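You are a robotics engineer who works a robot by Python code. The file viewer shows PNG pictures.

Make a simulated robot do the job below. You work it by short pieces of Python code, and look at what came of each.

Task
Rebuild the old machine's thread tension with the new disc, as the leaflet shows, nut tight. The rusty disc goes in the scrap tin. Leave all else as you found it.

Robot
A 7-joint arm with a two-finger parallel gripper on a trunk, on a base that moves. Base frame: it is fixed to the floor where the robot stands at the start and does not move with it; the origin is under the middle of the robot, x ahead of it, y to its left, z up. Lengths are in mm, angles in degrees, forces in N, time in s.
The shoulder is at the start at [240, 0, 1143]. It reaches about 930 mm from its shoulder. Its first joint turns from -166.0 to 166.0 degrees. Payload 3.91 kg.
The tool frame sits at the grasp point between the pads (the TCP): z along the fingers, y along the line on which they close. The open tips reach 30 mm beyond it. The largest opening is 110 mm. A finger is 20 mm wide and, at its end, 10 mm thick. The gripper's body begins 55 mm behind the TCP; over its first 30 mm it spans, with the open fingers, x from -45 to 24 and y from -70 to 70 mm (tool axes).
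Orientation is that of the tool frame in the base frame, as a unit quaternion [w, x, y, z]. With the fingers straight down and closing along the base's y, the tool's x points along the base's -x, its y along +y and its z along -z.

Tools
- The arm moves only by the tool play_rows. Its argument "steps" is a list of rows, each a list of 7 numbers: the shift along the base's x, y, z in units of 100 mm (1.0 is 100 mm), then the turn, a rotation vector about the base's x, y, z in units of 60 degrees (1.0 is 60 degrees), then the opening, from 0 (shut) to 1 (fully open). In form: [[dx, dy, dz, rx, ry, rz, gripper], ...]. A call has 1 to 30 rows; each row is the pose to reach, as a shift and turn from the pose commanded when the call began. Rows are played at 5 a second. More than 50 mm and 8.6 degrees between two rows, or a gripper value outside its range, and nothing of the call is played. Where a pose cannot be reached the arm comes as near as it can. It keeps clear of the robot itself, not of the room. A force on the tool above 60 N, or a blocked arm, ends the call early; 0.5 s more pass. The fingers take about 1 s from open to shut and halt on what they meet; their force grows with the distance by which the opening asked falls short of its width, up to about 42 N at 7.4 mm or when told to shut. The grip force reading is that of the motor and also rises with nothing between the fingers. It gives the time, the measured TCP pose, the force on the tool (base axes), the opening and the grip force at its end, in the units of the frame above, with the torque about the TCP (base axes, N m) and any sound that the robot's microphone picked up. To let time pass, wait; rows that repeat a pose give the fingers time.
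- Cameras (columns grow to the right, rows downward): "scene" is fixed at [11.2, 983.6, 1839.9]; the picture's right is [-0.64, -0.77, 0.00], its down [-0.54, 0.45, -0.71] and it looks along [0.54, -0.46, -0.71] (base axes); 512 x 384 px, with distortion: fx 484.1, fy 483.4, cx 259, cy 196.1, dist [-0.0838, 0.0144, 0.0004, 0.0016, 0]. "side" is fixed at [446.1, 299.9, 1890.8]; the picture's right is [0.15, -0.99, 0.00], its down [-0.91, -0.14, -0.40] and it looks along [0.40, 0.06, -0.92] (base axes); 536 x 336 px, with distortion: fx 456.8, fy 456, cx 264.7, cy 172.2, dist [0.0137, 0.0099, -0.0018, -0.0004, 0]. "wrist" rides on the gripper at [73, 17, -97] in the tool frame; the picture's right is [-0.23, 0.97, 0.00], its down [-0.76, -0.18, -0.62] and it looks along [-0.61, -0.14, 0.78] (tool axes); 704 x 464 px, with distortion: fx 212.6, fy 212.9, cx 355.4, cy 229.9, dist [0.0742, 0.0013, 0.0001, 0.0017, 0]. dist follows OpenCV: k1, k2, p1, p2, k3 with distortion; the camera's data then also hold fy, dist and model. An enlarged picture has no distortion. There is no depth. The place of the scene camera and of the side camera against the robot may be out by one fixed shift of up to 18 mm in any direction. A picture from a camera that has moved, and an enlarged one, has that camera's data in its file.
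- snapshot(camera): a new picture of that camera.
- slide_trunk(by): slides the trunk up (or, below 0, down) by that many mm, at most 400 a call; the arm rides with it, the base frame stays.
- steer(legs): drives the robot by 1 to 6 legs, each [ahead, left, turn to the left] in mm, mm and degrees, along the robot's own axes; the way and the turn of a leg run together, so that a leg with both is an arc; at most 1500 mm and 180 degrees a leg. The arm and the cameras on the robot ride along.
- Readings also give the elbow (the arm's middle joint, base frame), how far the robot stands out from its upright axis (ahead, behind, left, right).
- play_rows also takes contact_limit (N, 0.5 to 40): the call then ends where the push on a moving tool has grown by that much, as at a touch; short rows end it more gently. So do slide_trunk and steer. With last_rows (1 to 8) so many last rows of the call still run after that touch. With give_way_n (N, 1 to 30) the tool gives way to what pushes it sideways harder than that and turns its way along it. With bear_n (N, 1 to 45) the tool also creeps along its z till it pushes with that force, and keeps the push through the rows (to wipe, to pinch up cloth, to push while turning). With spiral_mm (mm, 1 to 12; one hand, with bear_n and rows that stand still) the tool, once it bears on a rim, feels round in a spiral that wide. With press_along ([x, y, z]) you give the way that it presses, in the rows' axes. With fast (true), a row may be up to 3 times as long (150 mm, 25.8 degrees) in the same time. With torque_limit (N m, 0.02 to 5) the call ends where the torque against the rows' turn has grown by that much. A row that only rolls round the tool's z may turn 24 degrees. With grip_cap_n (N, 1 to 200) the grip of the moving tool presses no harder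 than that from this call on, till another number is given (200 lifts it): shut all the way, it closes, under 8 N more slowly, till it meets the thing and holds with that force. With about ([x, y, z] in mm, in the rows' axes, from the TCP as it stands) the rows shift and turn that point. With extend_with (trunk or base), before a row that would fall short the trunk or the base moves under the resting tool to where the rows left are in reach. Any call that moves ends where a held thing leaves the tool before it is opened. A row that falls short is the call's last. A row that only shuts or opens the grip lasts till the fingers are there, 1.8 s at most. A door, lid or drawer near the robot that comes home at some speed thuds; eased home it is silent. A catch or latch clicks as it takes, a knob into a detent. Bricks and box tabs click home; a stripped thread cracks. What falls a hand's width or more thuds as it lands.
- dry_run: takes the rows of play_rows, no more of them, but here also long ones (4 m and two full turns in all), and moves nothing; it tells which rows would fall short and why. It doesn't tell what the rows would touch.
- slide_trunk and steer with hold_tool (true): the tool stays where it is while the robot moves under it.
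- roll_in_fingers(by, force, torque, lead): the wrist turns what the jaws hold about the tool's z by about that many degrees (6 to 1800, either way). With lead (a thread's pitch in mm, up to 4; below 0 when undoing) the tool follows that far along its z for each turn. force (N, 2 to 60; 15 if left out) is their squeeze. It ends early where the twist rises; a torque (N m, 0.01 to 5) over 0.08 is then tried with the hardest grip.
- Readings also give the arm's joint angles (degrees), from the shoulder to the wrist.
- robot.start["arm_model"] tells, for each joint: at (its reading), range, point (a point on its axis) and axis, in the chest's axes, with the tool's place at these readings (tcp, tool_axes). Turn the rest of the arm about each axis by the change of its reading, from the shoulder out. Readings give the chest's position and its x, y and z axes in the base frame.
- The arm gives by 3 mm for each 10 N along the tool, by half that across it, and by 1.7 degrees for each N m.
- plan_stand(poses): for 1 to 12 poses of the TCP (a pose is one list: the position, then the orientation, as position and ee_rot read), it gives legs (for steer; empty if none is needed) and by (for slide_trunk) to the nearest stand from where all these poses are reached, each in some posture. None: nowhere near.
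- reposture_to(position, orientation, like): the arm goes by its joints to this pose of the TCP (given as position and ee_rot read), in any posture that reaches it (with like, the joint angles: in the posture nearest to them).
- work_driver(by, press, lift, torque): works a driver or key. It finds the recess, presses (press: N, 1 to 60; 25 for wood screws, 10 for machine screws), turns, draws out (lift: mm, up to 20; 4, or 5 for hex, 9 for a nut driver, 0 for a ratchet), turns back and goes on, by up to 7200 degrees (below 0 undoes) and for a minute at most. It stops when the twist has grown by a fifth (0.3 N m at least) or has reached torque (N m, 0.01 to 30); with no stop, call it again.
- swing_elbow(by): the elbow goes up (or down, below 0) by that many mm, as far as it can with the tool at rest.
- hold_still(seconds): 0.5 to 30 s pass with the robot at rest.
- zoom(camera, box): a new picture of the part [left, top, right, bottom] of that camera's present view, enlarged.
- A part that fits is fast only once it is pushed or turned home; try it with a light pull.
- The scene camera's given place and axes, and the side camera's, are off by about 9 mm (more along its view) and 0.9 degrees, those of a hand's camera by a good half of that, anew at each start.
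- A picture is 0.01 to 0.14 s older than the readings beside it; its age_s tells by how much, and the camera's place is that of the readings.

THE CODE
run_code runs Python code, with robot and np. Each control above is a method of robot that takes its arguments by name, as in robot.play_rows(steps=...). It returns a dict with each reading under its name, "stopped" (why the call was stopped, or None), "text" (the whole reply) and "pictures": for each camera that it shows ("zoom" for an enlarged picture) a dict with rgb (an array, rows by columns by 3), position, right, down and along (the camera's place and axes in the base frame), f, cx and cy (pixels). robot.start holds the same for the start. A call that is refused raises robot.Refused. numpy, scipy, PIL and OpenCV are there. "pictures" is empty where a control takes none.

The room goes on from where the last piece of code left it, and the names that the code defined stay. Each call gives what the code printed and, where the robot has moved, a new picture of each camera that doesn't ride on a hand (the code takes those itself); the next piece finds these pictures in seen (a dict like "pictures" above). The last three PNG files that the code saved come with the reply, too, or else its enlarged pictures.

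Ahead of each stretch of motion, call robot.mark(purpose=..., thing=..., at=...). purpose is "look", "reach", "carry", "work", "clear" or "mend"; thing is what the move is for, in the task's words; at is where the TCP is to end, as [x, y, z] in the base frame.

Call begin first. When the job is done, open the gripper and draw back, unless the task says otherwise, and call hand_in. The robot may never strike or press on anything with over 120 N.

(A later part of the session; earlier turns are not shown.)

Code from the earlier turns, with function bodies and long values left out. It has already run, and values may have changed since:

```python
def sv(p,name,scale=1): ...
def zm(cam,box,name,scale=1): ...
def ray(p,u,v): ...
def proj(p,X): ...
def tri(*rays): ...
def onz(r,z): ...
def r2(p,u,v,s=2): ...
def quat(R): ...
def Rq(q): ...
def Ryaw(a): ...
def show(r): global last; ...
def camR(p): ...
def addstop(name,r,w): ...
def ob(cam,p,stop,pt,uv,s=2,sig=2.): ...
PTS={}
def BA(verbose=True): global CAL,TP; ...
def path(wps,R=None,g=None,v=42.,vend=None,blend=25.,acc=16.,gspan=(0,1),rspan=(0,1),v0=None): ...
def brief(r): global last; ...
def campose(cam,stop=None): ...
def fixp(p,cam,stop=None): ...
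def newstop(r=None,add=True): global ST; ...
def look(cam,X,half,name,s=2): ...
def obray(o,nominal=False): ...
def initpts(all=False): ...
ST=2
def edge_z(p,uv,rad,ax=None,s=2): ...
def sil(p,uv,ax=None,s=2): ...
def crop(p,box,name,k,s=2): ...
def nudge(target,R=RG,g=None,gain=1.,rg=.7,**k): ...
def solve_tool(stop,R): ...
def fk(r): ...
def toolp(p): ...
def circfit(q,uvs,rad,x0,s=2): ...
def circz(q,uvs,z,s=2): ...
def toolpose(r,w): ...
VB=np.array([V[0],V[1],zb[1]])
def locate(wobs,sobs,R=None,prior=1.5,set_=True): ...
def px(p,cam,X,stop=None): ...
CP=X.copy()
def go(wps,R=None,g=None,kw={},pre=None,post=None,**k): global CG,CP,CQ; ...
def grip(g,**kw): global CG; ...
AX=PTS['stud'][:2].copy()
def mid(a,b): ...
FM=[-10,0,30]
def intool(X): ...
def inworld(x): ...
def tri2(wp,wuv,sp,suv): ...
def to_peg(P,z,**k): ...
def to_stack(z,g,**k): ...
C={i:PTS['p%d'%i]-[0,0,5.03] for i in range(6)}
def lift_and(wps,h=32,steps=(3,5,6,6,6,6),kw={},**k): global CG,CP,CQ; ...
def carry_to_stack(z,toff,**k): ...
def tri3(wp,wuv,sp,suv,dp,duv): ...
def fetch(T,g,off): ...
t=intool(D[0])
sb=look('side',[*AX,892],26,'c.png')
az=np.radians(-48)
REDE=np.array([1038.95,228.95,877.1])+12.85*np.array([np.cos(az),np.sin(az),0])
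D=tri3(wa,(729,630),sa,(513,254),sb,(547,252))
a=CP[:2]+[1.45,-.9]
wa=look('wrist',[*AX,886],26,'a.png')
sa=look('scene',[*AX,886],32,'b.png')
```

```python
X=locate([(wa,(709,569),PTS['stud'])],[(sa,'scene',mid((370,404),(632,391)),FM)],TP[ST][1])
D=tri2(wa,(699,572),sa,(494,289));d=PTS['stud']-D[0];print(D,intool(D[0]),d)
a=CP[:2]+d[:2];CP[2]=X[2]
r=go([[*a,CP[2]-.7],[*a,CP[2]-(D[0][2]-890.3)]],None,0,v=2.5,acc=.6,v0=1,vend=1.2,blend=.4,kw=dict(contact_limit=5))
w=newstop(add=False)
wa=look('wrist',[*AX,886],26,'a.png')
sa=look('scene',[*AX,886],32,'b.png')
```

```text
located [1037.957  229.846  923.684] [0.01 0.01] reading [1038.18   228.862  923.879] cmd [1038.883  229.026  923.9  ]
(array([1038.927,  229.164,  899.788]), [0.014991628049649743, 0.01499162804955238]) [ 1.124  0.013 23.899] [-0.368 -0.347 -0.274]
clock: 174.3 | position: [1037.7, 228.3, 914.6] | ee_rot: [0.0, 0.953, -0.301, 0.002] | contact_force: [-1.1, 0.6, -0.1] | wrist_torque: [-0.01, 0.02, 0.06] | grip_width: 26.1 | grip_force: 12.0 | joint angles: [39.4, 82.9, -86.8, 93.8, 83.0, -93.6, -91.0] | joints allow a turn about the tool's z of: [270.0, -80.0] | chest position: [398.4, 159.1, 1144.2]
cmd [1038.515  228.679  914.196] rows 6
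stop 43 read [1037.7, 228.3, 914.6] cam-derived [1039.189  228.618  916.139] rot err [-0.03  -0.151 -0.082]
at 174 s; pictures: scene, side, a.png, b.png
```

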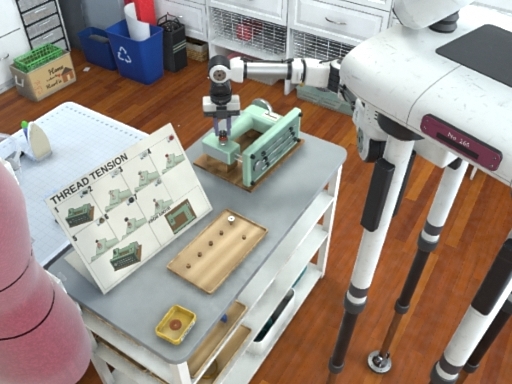

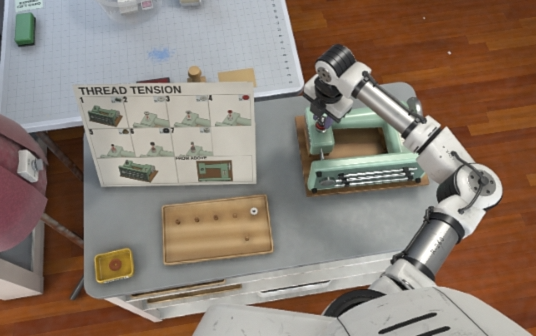

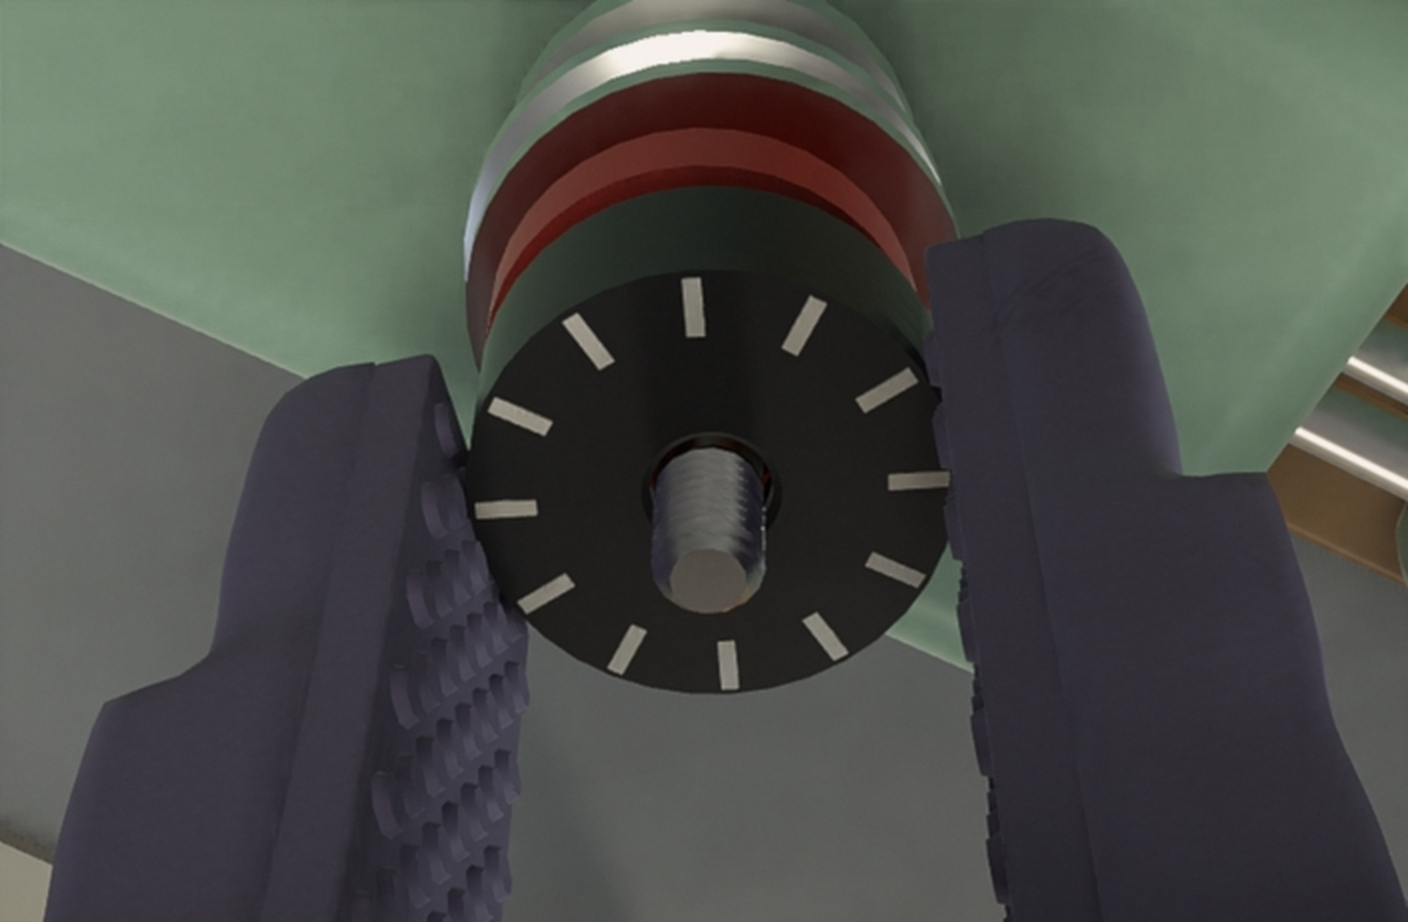

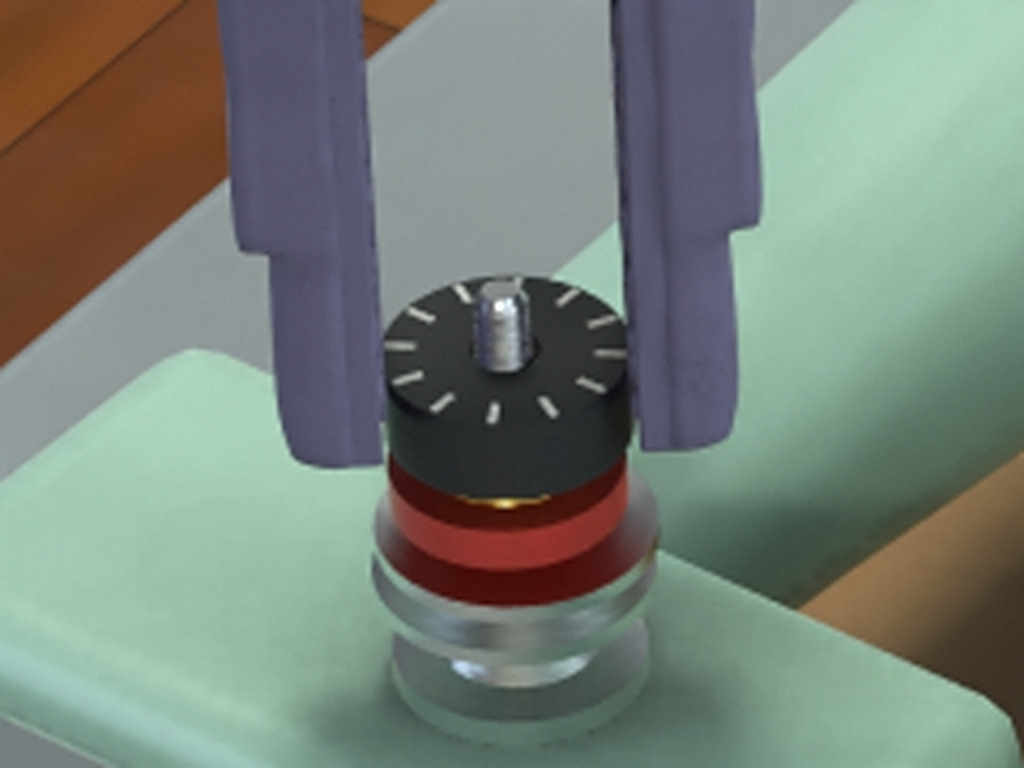

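```python
X=locate([(wa,(708,580),PTS['stud'])],[(sa,'scene',mid((382,466),(643,452)),FM)],TP[ST][1])
CP[2]=X[2]
robot.mark(purpose='clear',thing='tension dial',at=list(X))
grip(35)
robot.mark(purpose='reach',thing='tension nut',at=[816.95,373.6,787])
r=fetch([816.95,373.6,787.0],29,[.9,-.9,0])
w=newstop(add=False)
wa=look('wrist',C[1]+[0,0,6],24,'a.png')
sa=look('scene',C[1]+[0,0,10],34,'b.png')
sb=look('side',[*AX,884],24,'c.png')
```

```text
located [1037.606  229.1    915.371] [0.06 0.06] reading [1038.056  228.358  915.333] cmd [1038.515  228.679  914.196]
clock: 174.8 | position: [1037.7, 228.1, 914.6] | ee_rot: [0.0, 0.953, -0.301, 0.002] | contact_force: [0.1, -0.4, 0.5] | mean force: [-0.37, -0.1, 0.3] | wrist_torque: [0.0, -0.02, -0.01] | grip_width: 35.2 | grip_force: 0.0 | joint angles: [39.4, 82.9, -86.8, 93.8, 83.0, -93.6, -91.0] | joints allow a turn about the tool's z of: [270.0, -80.0] | chest position: [398.4, 159.0, 1144.3]
clock: 178.0 | position: [816.2, 372.8, 785.7] | ee_rot: [0.002, 0.953, -0.302, -0.002] | contact_force: [-0.3, -0.1, 0.1] | wrist_torque: [0.0, -0.01, 0.01] | grip_width: 29.1 | grip_force: 0.0 | joint angles: [30.7, 72.4, -105.4, 121.5, 67.2, -86.8, -51.2] | joints allow a turn about the tool's z of: [240.0, -130.0] | chest position: [398.3, 159.1, 1143.9]
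cmd [817.85 372.7  787.  ] rows 14
stop 44 read [816.2, 372.8, 785.7] cam-derived [816.617 374.387 786.001] rot err [-0.171  0.192 -0.092]
at 178 s; pictures: scene, side, a.png, b.png, c.png
```

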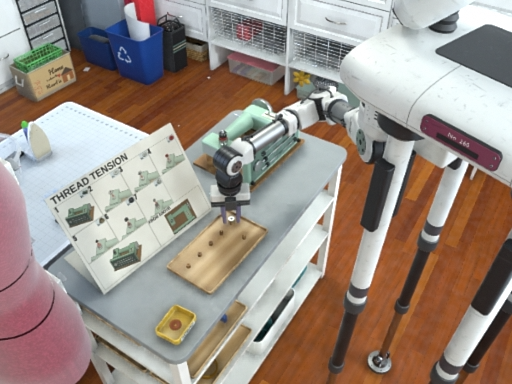

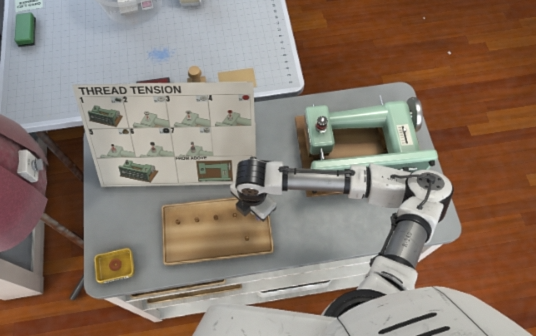

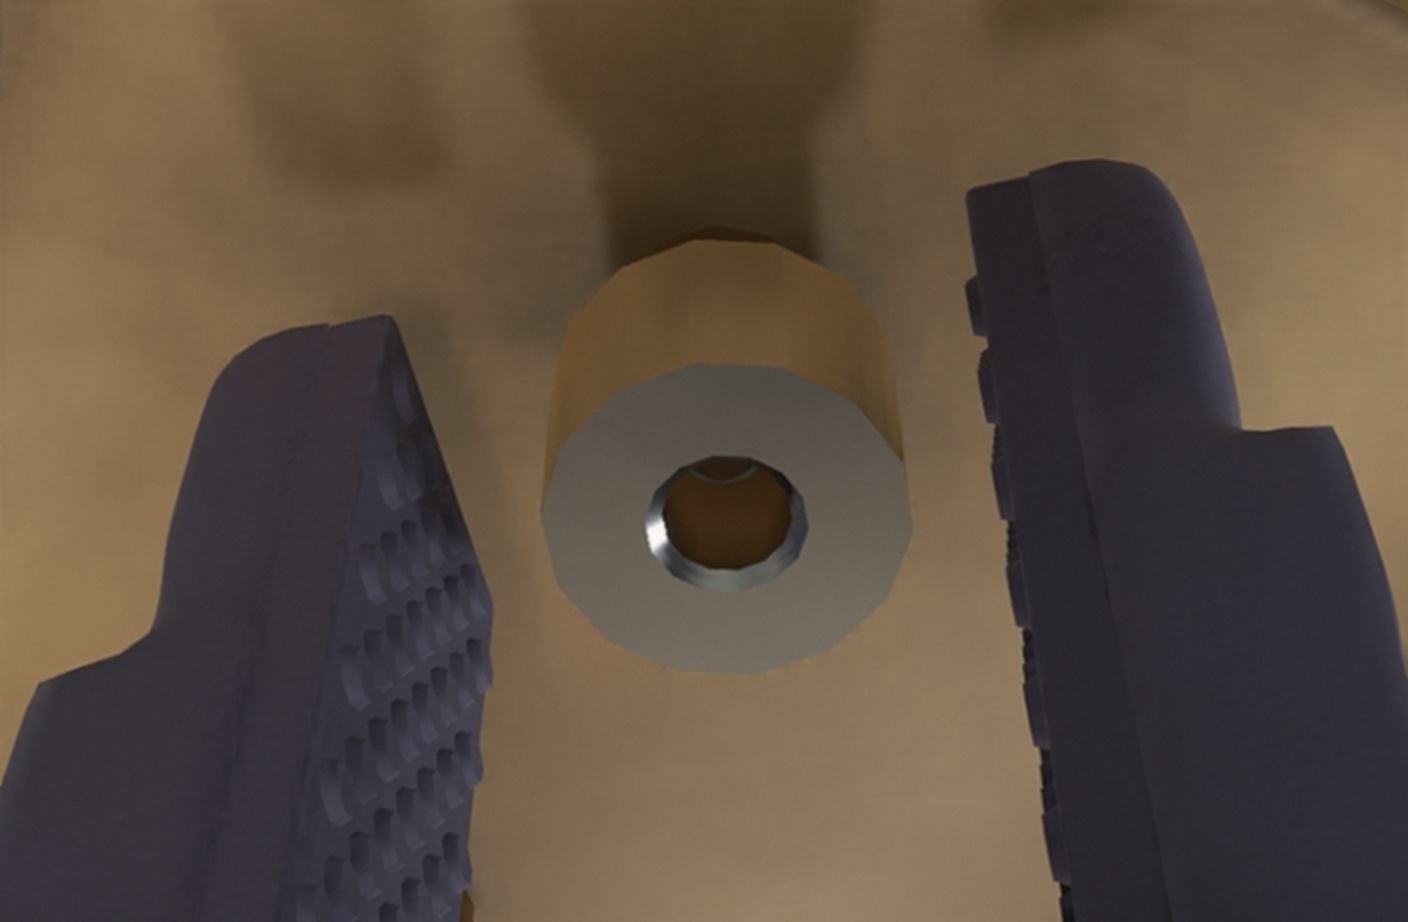

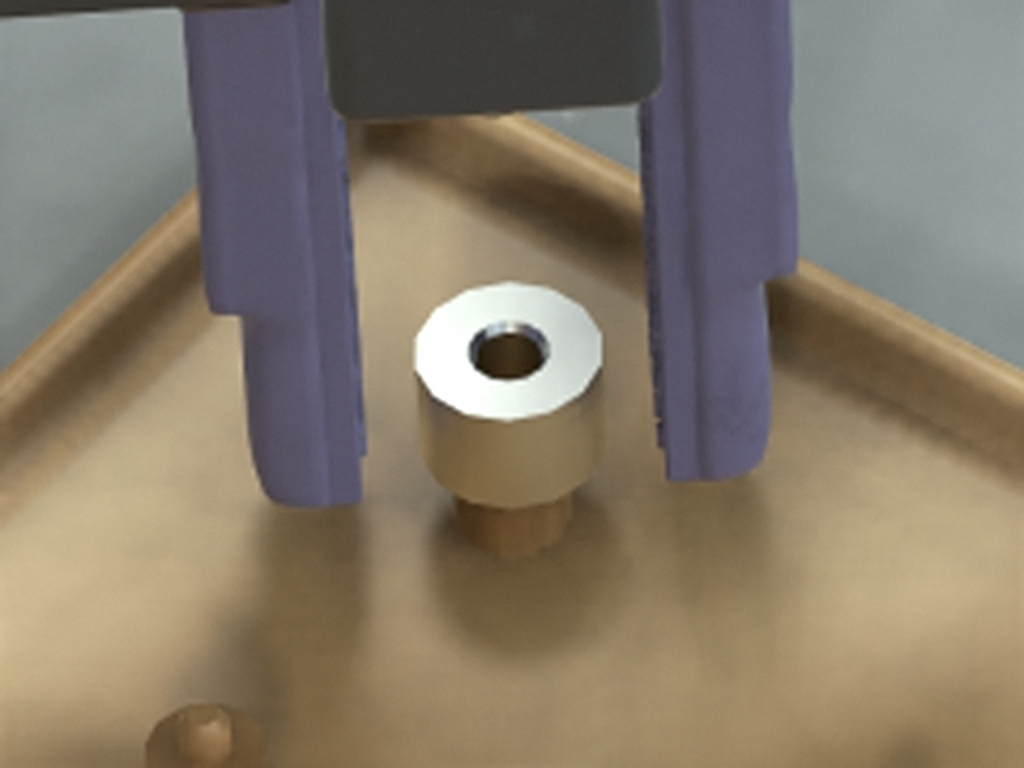

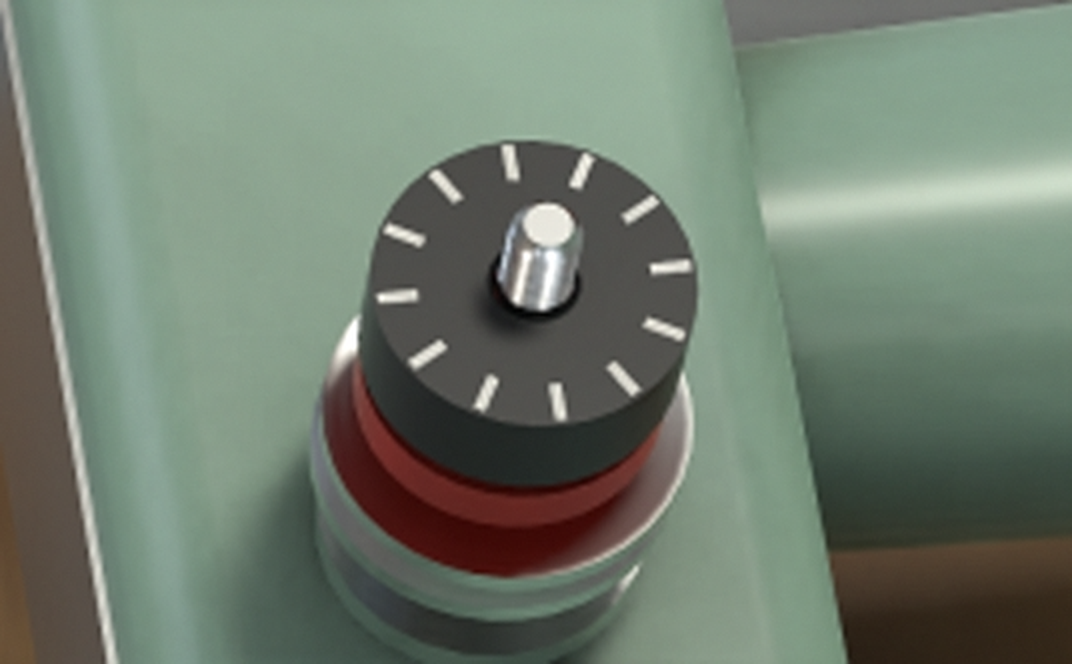

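```python
NP=np.array([816.95,373.6,767.15])
X=locate([(wa,(727,524),NP),(wa,(717,226),VB)],[(sa,'scene',mid((362,501),(669,482)),FM)],TP[ST][1])
D=tri2(wa,(727,524),sa,(509,350));t=intool(D[0]);print(D,t)
```

```text
located [817.564 373.536 787.111] [0.19 0.09 0.1 ] reading [816.349 373.474 786.086] cmd [817.85 372.7  787.  ]
(array([817.008, 373.302, 767.515]), [0.0318581631542215, 0.03185816315438515]) [-0.3    0.425 19.598]
at 178 s; pictures: none, as the robot has not moved
```

```python
grip(0,grip_cap_n=16)
assert 16<last['grip_width']<20
robot.mark(purpose='carry',thing='tension nut',at=[*AX,927])
OFFS=np.array([.5,-.4,0])
r=carry_to_stack(899.5+3+32.6,(t[0],0))
w=newstop(add=False)
wa=look('wrist',[*AX,898],24,'a.png')
sa=look('scene',[*AX,895],32,'b.png')
sb=look('side',[*AX,896],26,'c.png')
```

```text
clock: 179.2 | position: [816.3, 372.5, 785.9] | ee_rot: [-0.001, 0.953, -0.302, 0.0] | contact_force: [-0.3, 1.2, 0.6] | mean force: [-0.1, 0.08, -0.01] | wrist_torque: [-0.01, -0.03, 0.01] | grip_width: 17.1 | grip_force: 15.7 | joint angles: [31.0, 72.4, -105.5, 121.7, 66.8, -86.6, -51.2] | joints allow a turn about the tool's z of: [240.0, -130.0] | chest position: [398.3, 159.1, 1143.9]
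clock: 182.5 | position: [1038.7, 229.9, 936.0] | ee_rot: [-0.001, 0.953, -0.302, -0.001] | contact_force: [-0.7, -0.1, -0.5] | wrist_torque: [0.02, -0.01, 0.01] | grip_width: 17.0 | grip_force: 15.1 | joint angles: [39.2, 83.8, -84.6, 93.7, 84.1, -95.6, -91.1] | joints allow a turn about the tool's z of: [270.0, -80.0] | chest position: [398.4, 159.0, 1144.3]
cmd [1039.305  228.245  935.1  ] rows 15
stop 45 read [1038.7, 229.9, 936.0] cam-derived [1038.594  230.029  935.919] rot err [ 0.136 -0.016 -0.118]
at 183 s; pictures: scene, side, a.png, b.png, c.png
```

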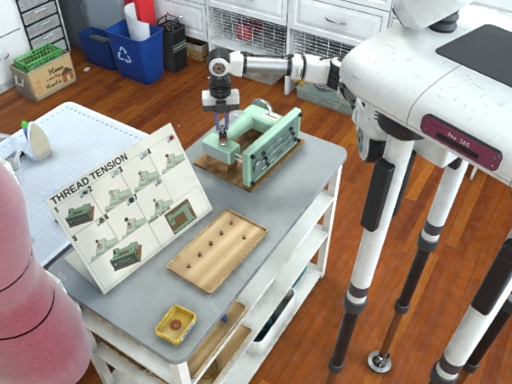

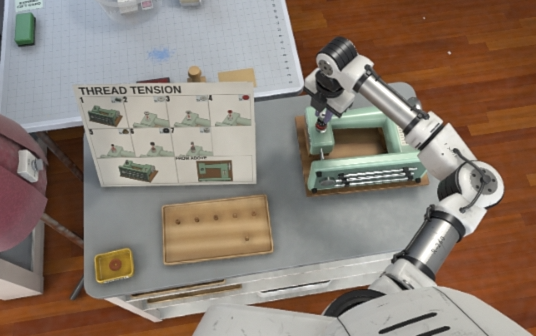

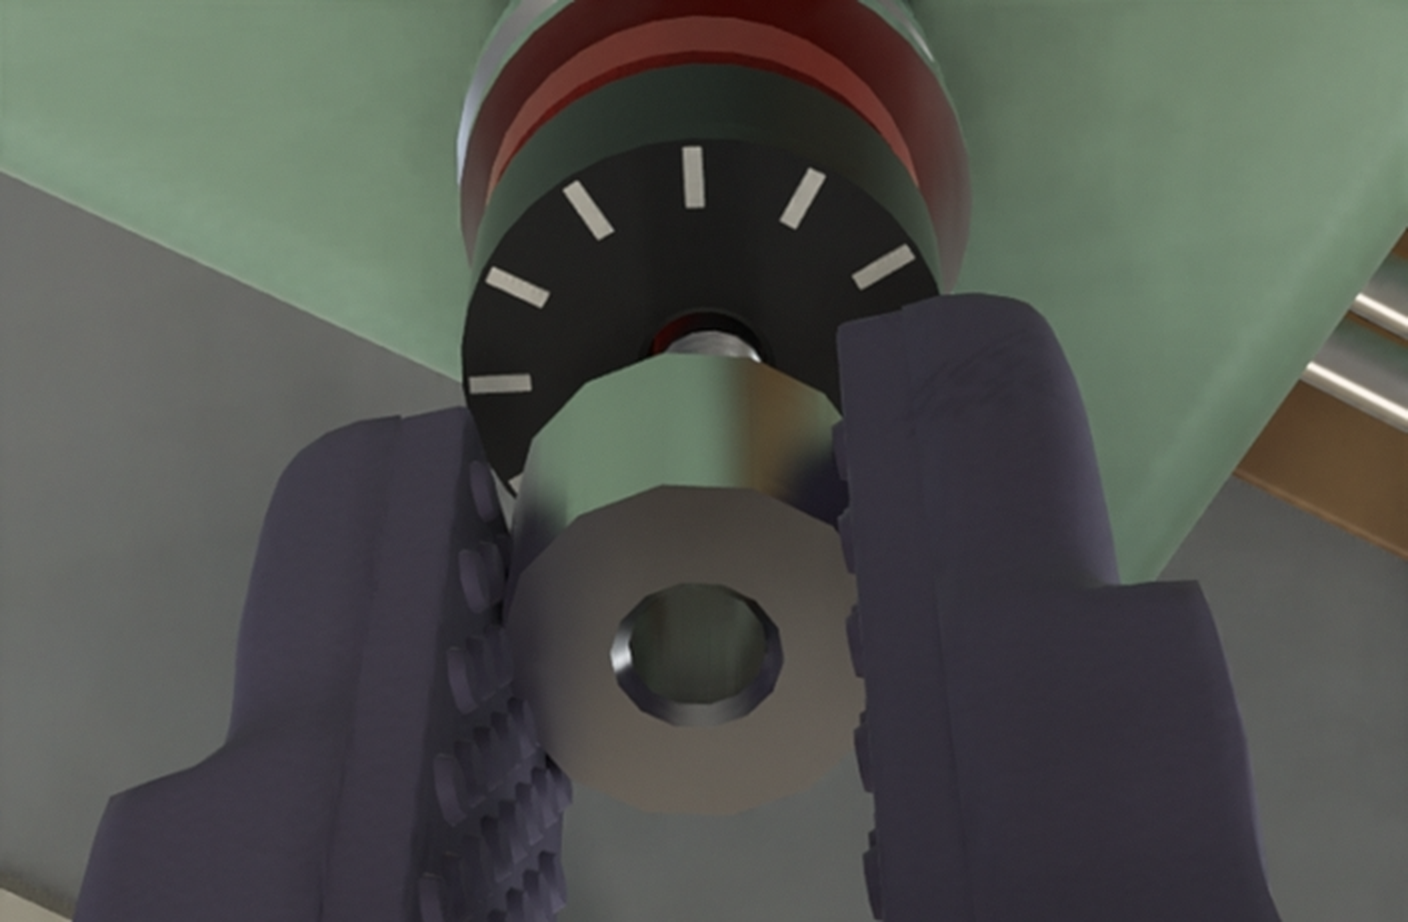

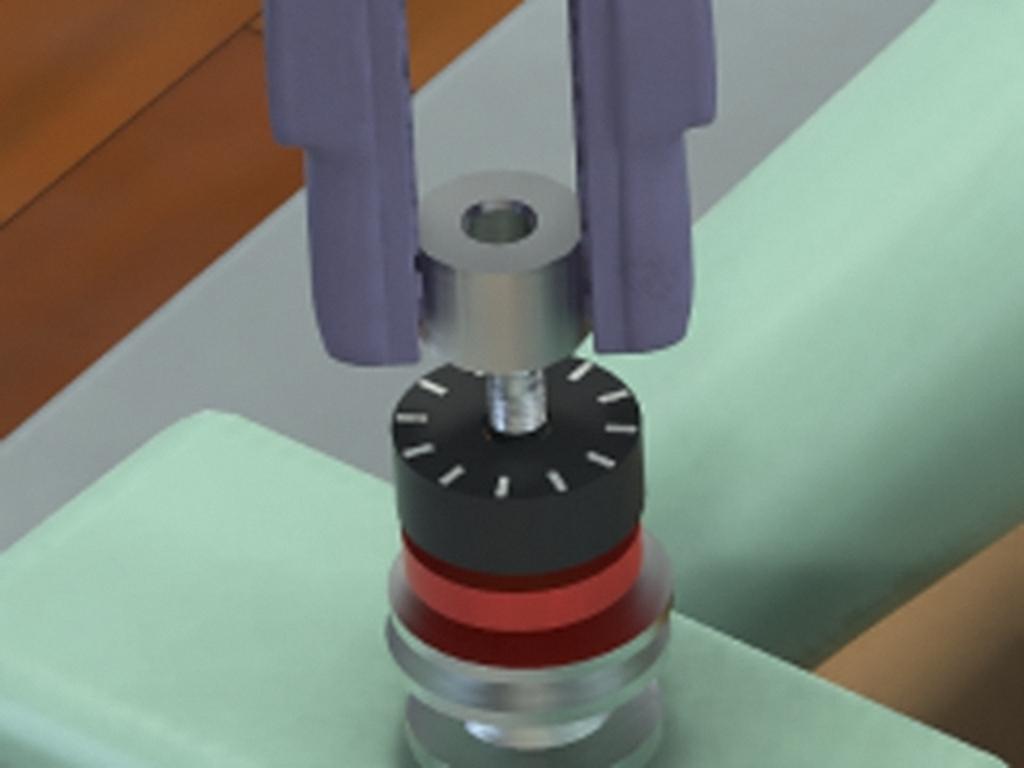

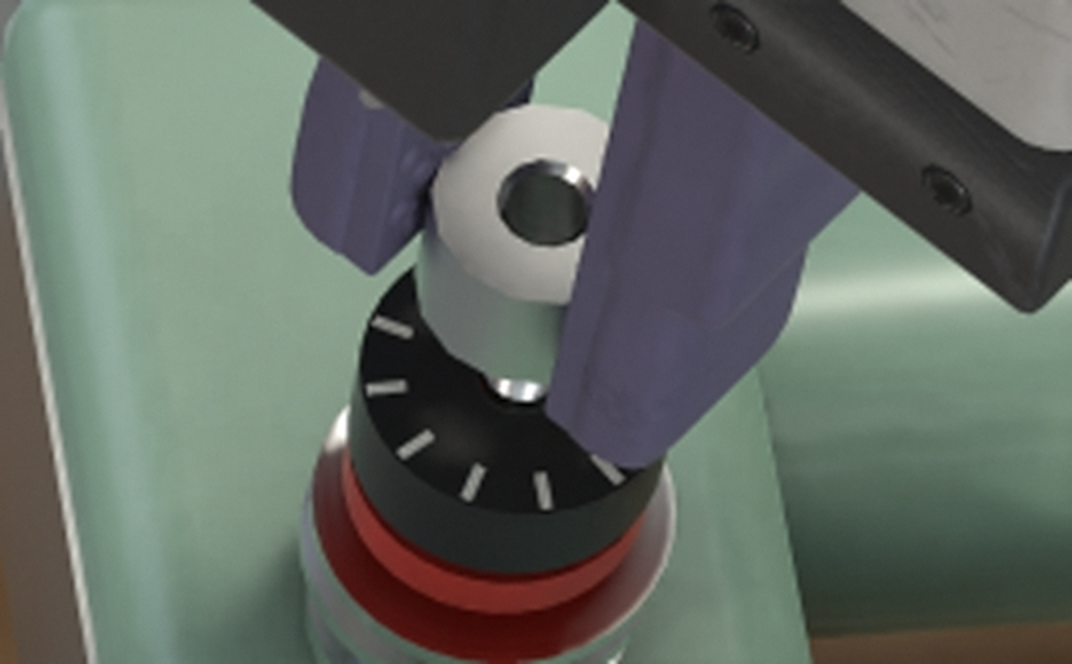

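```python
qs=fixp(sa,'scene');DC=onz(r2(qs,516.5,423.5),890.1);print(DC)
TK=[(2*DC-onz(r2(qs,502,486),890.1),(693,177)),(onz(r2(qs,412,418),890.1),(500,383)),(onz(r2(qs,612,397),890.1),(883,267))]
X=locate([(wa,uv,P) for P,uv in TK],[(sa,'scene',mid((418,363),(594,353)),FM),(sb,'side',mid((373,276),(544,409)),FM)],TP[ST][1])
D=tri3(wa,(697,655),sa,(499,221),sb,(548,203));NT=intool(D[0]);print(D,NT,PTS['stud']-D[0])
qt=toolp(wa)
top=[(660,484),(749,489),(580,516)];bot=[(664,352),(747,356),(586,382)]
for a_,b_ in zip(top,bot): print(onz(r2(qt,*a_),NT[2])[:2]-onz(r2(qt,*b_),NT[2]+13)[:2])
```

```text
[1038.659  228.804  890.1  ]
located [1038.656  229.577  936.795] [0.25 0.09 0.09 0.28 0.35] reading [1038.541  229.259  936.049] cmd [1039.305  228.245  935.1  ]
(array([1038.54 ,  229.779,  917.323]), [0.038591133667030694, 0.15775995306114163, 0.18843349851338254]) [-0.189 -0.058 19.473] [  0.019  -0.962 -17.809]
[-0.014 -0.078]
[-0.055 -0.095]
[-0.093  0.079]
at 183 s; pictures: none, as the robot has not moved
```

```python
a=CP[:2]+[0,-1.0];Z0=CP[2]-X[2]
r=go([[*a,CP[2]-2],[*a,CP[2]-11.5]],None,0,v=1.6,acc=.5,v0=1.6,vend=1,blend=1,kw=dict(contact_limit=4))
w=newstop(add=False)
wa=look('wrist',[*AX,896],24,'a.png')
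sa=look('scene',[*AX,895],32,'b.png')
sb=look('side',[*AX,896],26,'c.png')
```

```text
clock: 184.7 | position: [1038.8, 227.3, 924.9] | ee_rot: [-0.002, 0.953, -0.302, 0.0] | contact_force: [0.6, 0.3, -0.4] | wrist_torque: [-0.02, 0.0, 0.0] | grip_width: 17.0 | grip_force: 15.2 | joint angles: [39.3, 82.9, -85.2, 93.7, 83.3, -95.0, -91.3] | joints allow a turn about the tool's z of: [270.0, -80.0] | chest position: [398.3, 159.1, 1144.3] | stopped in row 8: the force on the tool changed by as much as was asked; the commanded pose now lies on the row's line, as far along as the tool got
STOPPED
cmd [1039.305  227.245  924.9  ] rows 8
stop 46 read [1038.8, 227.3, 924.9] cam-derived [1040.363  228.787  926.717] rot err [ 0.176 -0.063 -0.107]
at 185 s; pictures: scene, side, a.png, b.png, c.png
```

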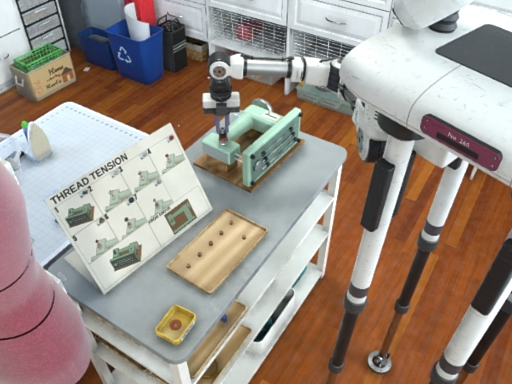

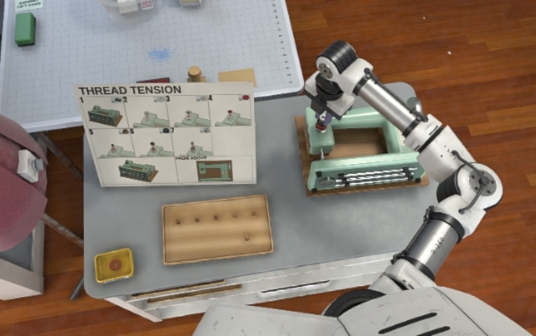

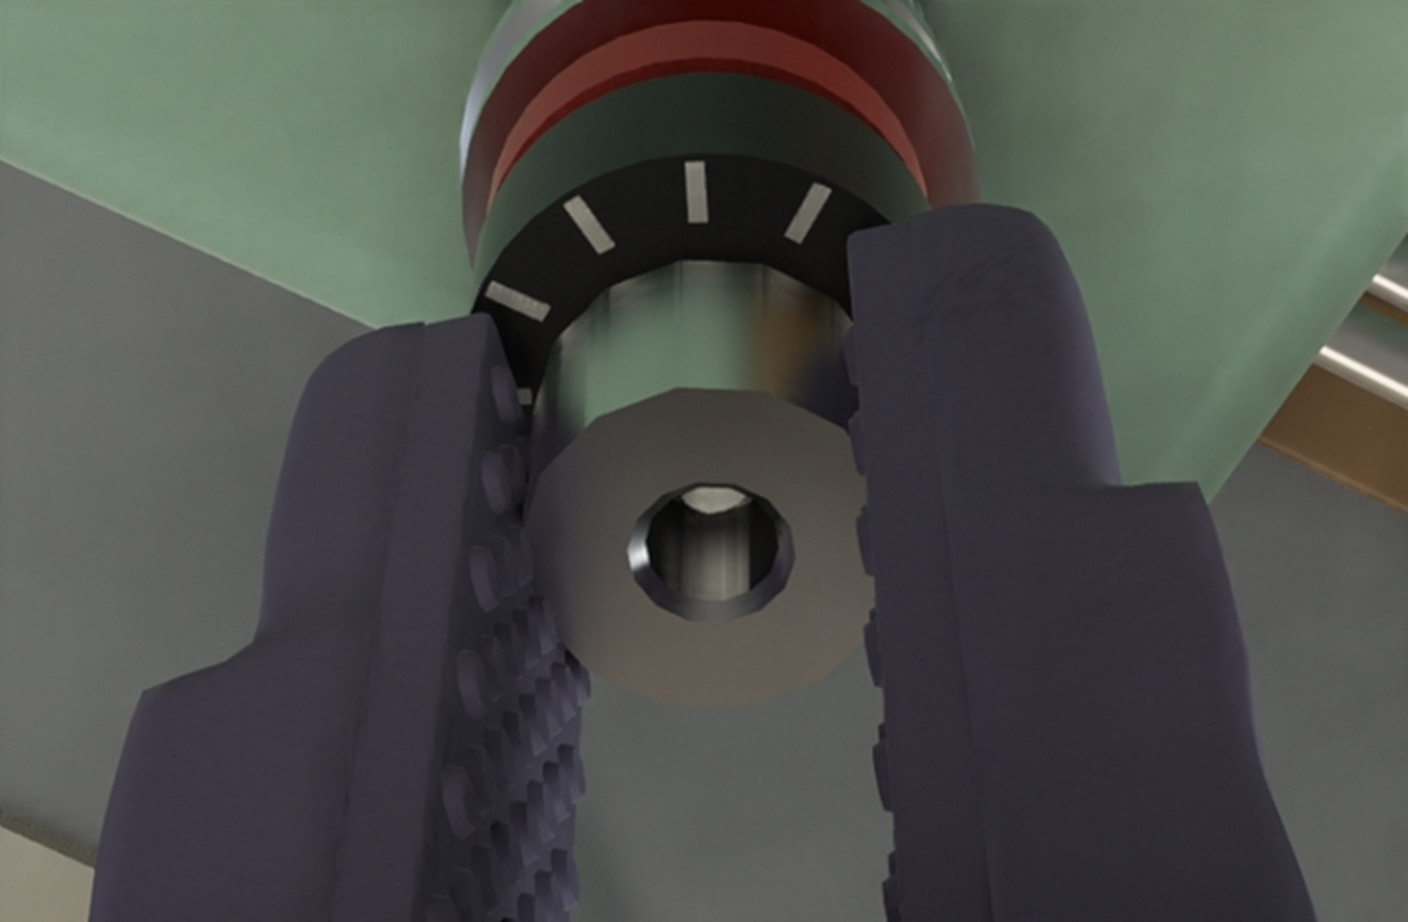

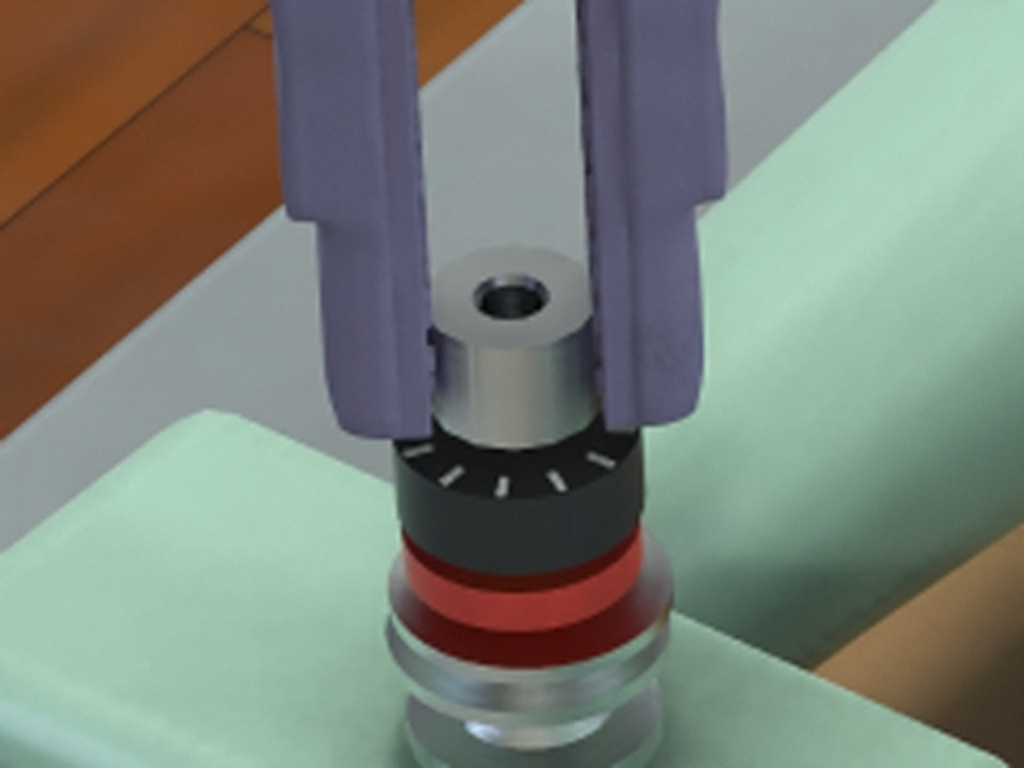

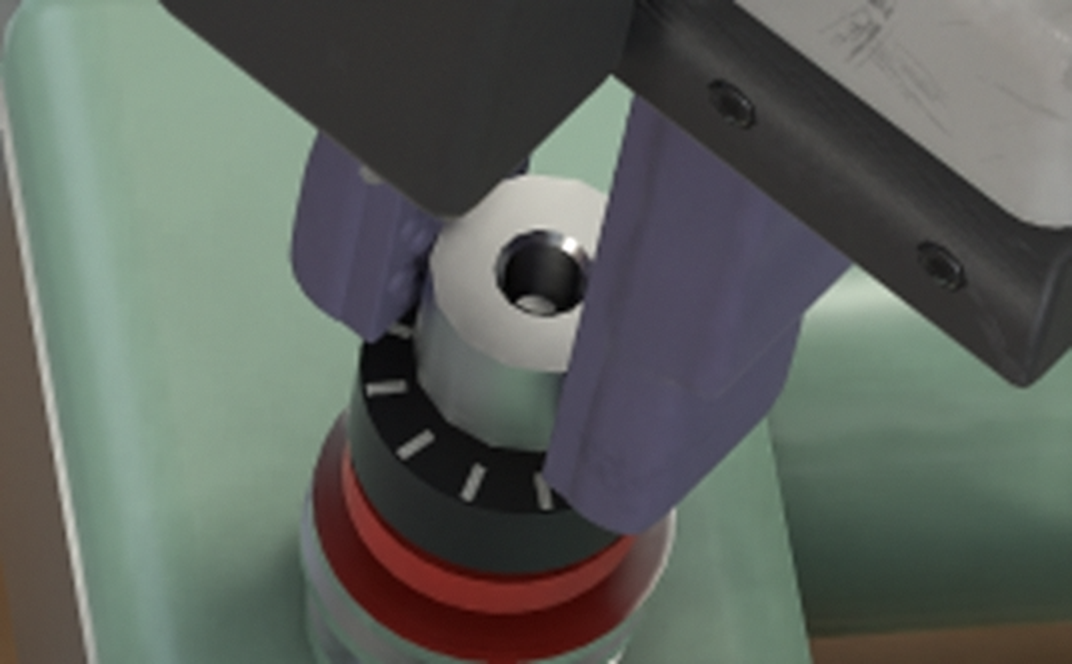

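```python
X=locate([(wa,(696,192),TK[0][0])],[(sa,'scene',mid((430,437),(606,428)),FM),(sb,'side',mid((372,345),(543,477)),FM)],TP[ST][1])
D=tri3(wa,(711,552),sa,(511,297),sb,(545,273));print(D,intool(D[0]))
robot.mark(purpose='work',thing='tension nut',at=[*AX,922.2])
rows=[[0,0,0,0,0,-a/60,14/110] for a in (10,28,50,73,96,119,142,165,188,211,230,240)]
r=brief(robot.play_rows(steps=rows,bear_n=2,torque_limit=0.2,grip_cap_n=200))
w=newstop(add=False)
wa=look('wrist',[*AX,896],24,'a.png')
sa=look('scene',[*AX,895],32,'b.png')
sb=look('side',[*AX,896],26,'c.png')
```

```text
located [1038.642  228.464  926.303] [0.11 0.2  0.2 ] reading [1039.009  228.06   925.975] cmd [1039.305  227.245  924.9  ]
(array([1038.532,  228.683,  906.719]), [0.052863504699522834, 0.05918371307194754, 0.08716441835402335]) [-0.199 -0.055 19.584]
clock: 187.7 | position: [1038.0, 228.5, 925.1] | ee_rot: [-0.001, 0.738, 0.675, 0.0] | contact_force: [0.0, 4.4, 0.5] | wrist_torque: [0.08, -0.04, 0.08] | grip_width: 17.0 | grip_force: 15.5 | joint angles: [32.7, 61.5, -61.9, 93.7, 59.9, -116.3, 141.5] | joints allow a turn about the tool's z of: [30.0, -320.0] | chest position: [398.5, 159.2, 1144.3]
stop 47 read [1038.0, 228.5, 925.1] cam-derived [1038.861  227.807  926.026] rot err [  0.053  -0.059 119.904]
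at 188 s; pictures: scene, side, a.png, b.png, c.png
```

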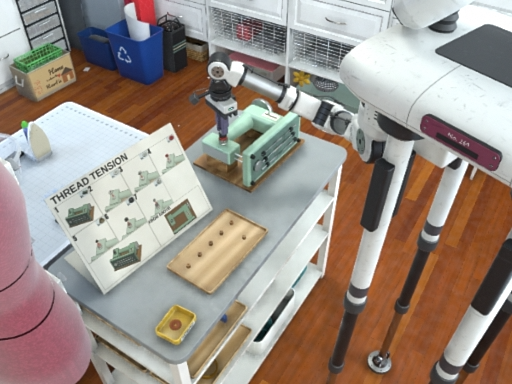

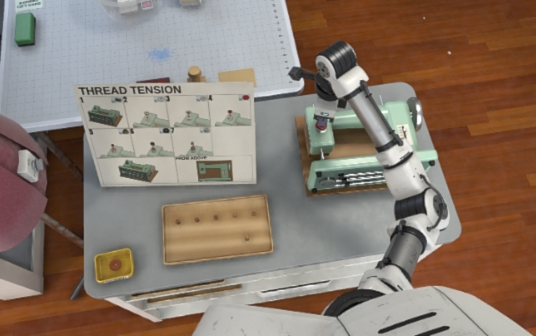

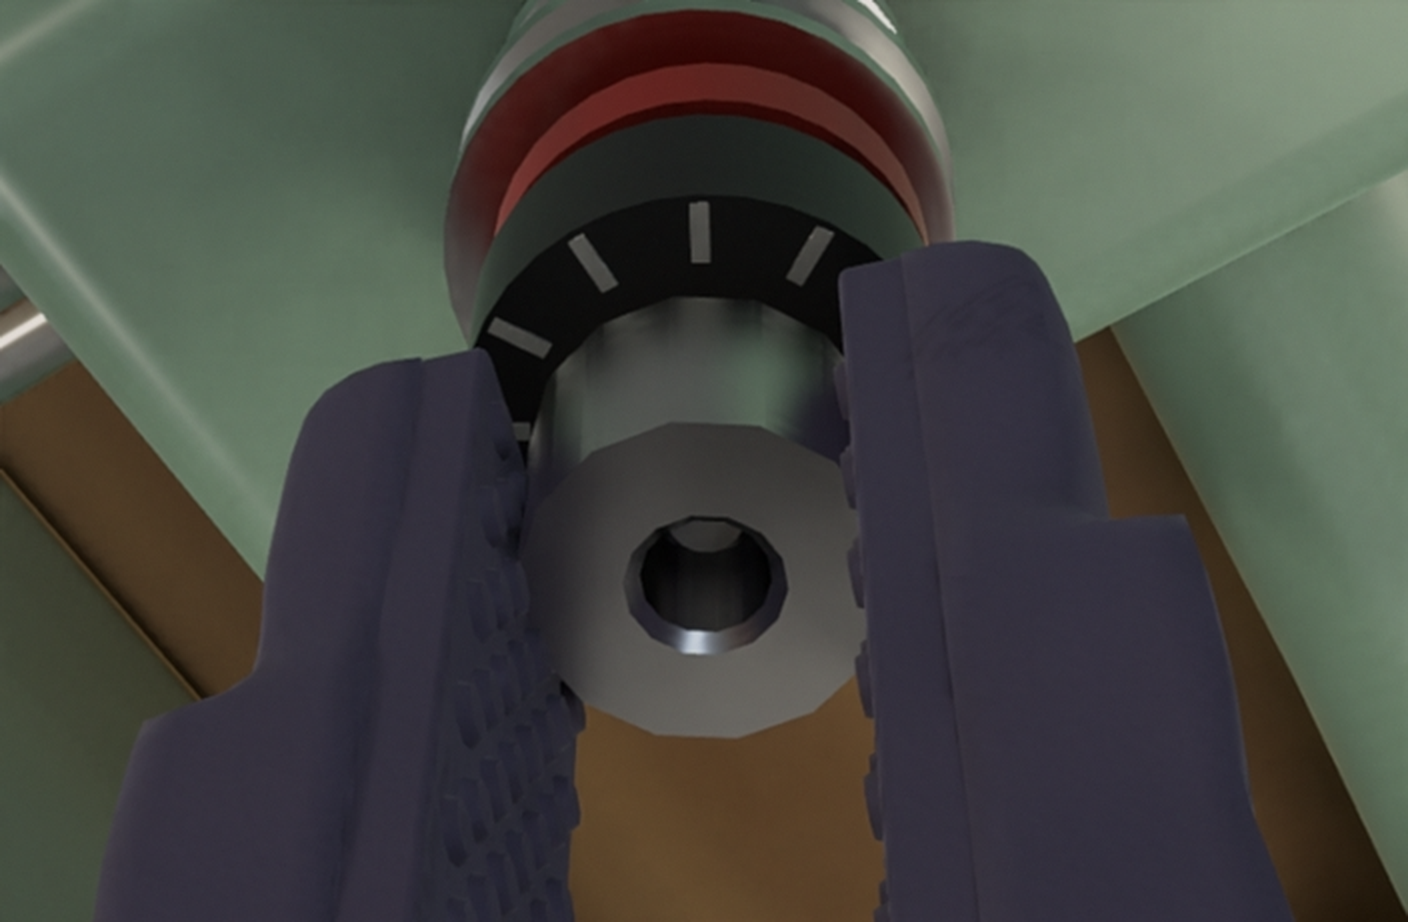

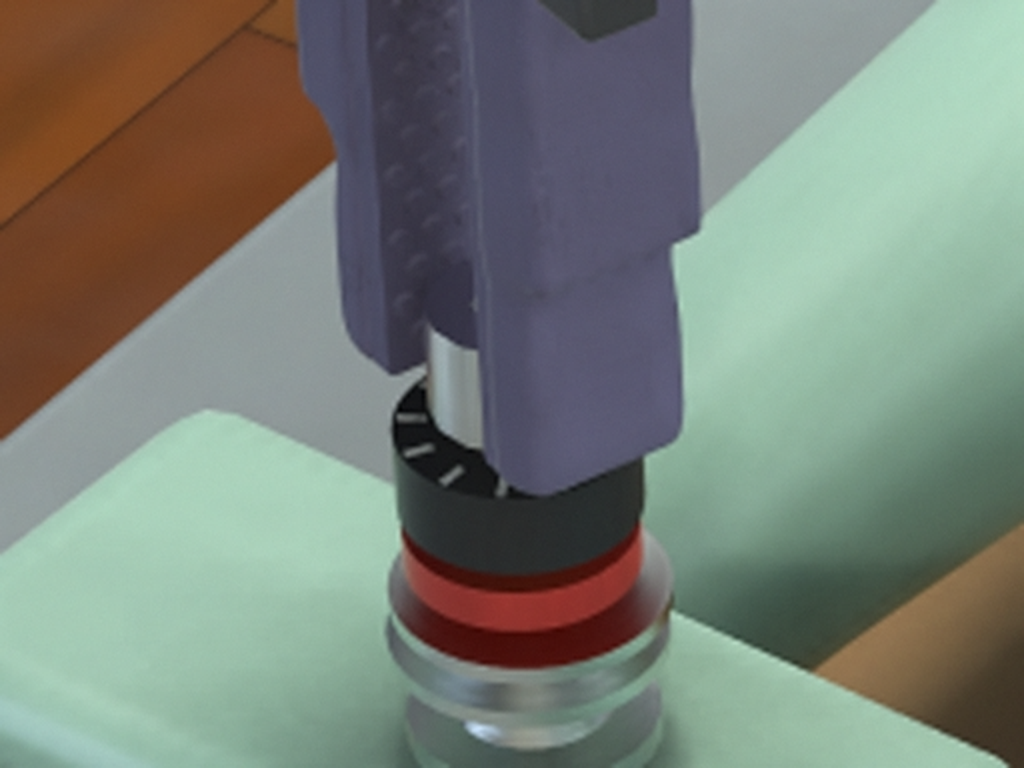

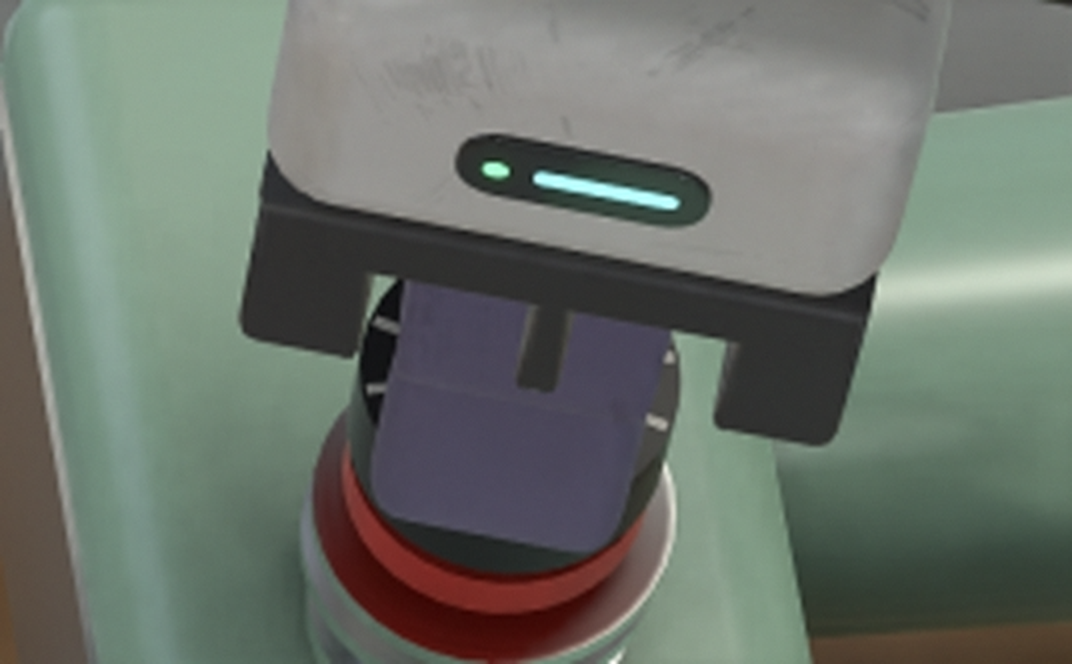

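```python
r=brief(robot.roll_in_fingers(by=1620,force=15,torque=0.3,lead=1))
w=newstop(add=False)
wa=look('wrist',[*AX,892],26,'a.png')
sa=look('scene',PTS['nut']+[0,0,-15],40,'b.png')
sb=look('side',PTS['nut']+[0,0,-15],30,'c.png')
print(px(sa,'scene',PTS['nut']),px(sb,'side',PTS['nut']))
```

```text
clock: 261.9 | position: [1039.6, 228.0, 921.2] | ee_rot: [-0.006, -0.609, 0.793, -0.005] | contact_force: [-0.3, 0.0, 0.6] | mean force: [0.08, 0.26, 0.03] | wrist_torque: [0.01, -0.01, 0.01] | grip_width: 27.5 | grip_force: 0.1 | joint angles: [35.5, 67.6, -70.1, 93.3, 67.1, -110.3, -25.6] | chest position: [398.3, 159.1, 1144.3] | fingers rolled: 1327.0 | strokes: 12 | stopped: the twist at the wrist rose to the torque asked for
stop 48 read [1039.6, 228.0, 921.2] cam-derived [1038.517  229.548  920.702] rot err [ -0.793  -0.268 -69.805]
[[498.88  285.983]] [[551.296 261.66 ]]
at 262 s; pictures: scene, side, a.png, b.png, c.png
```

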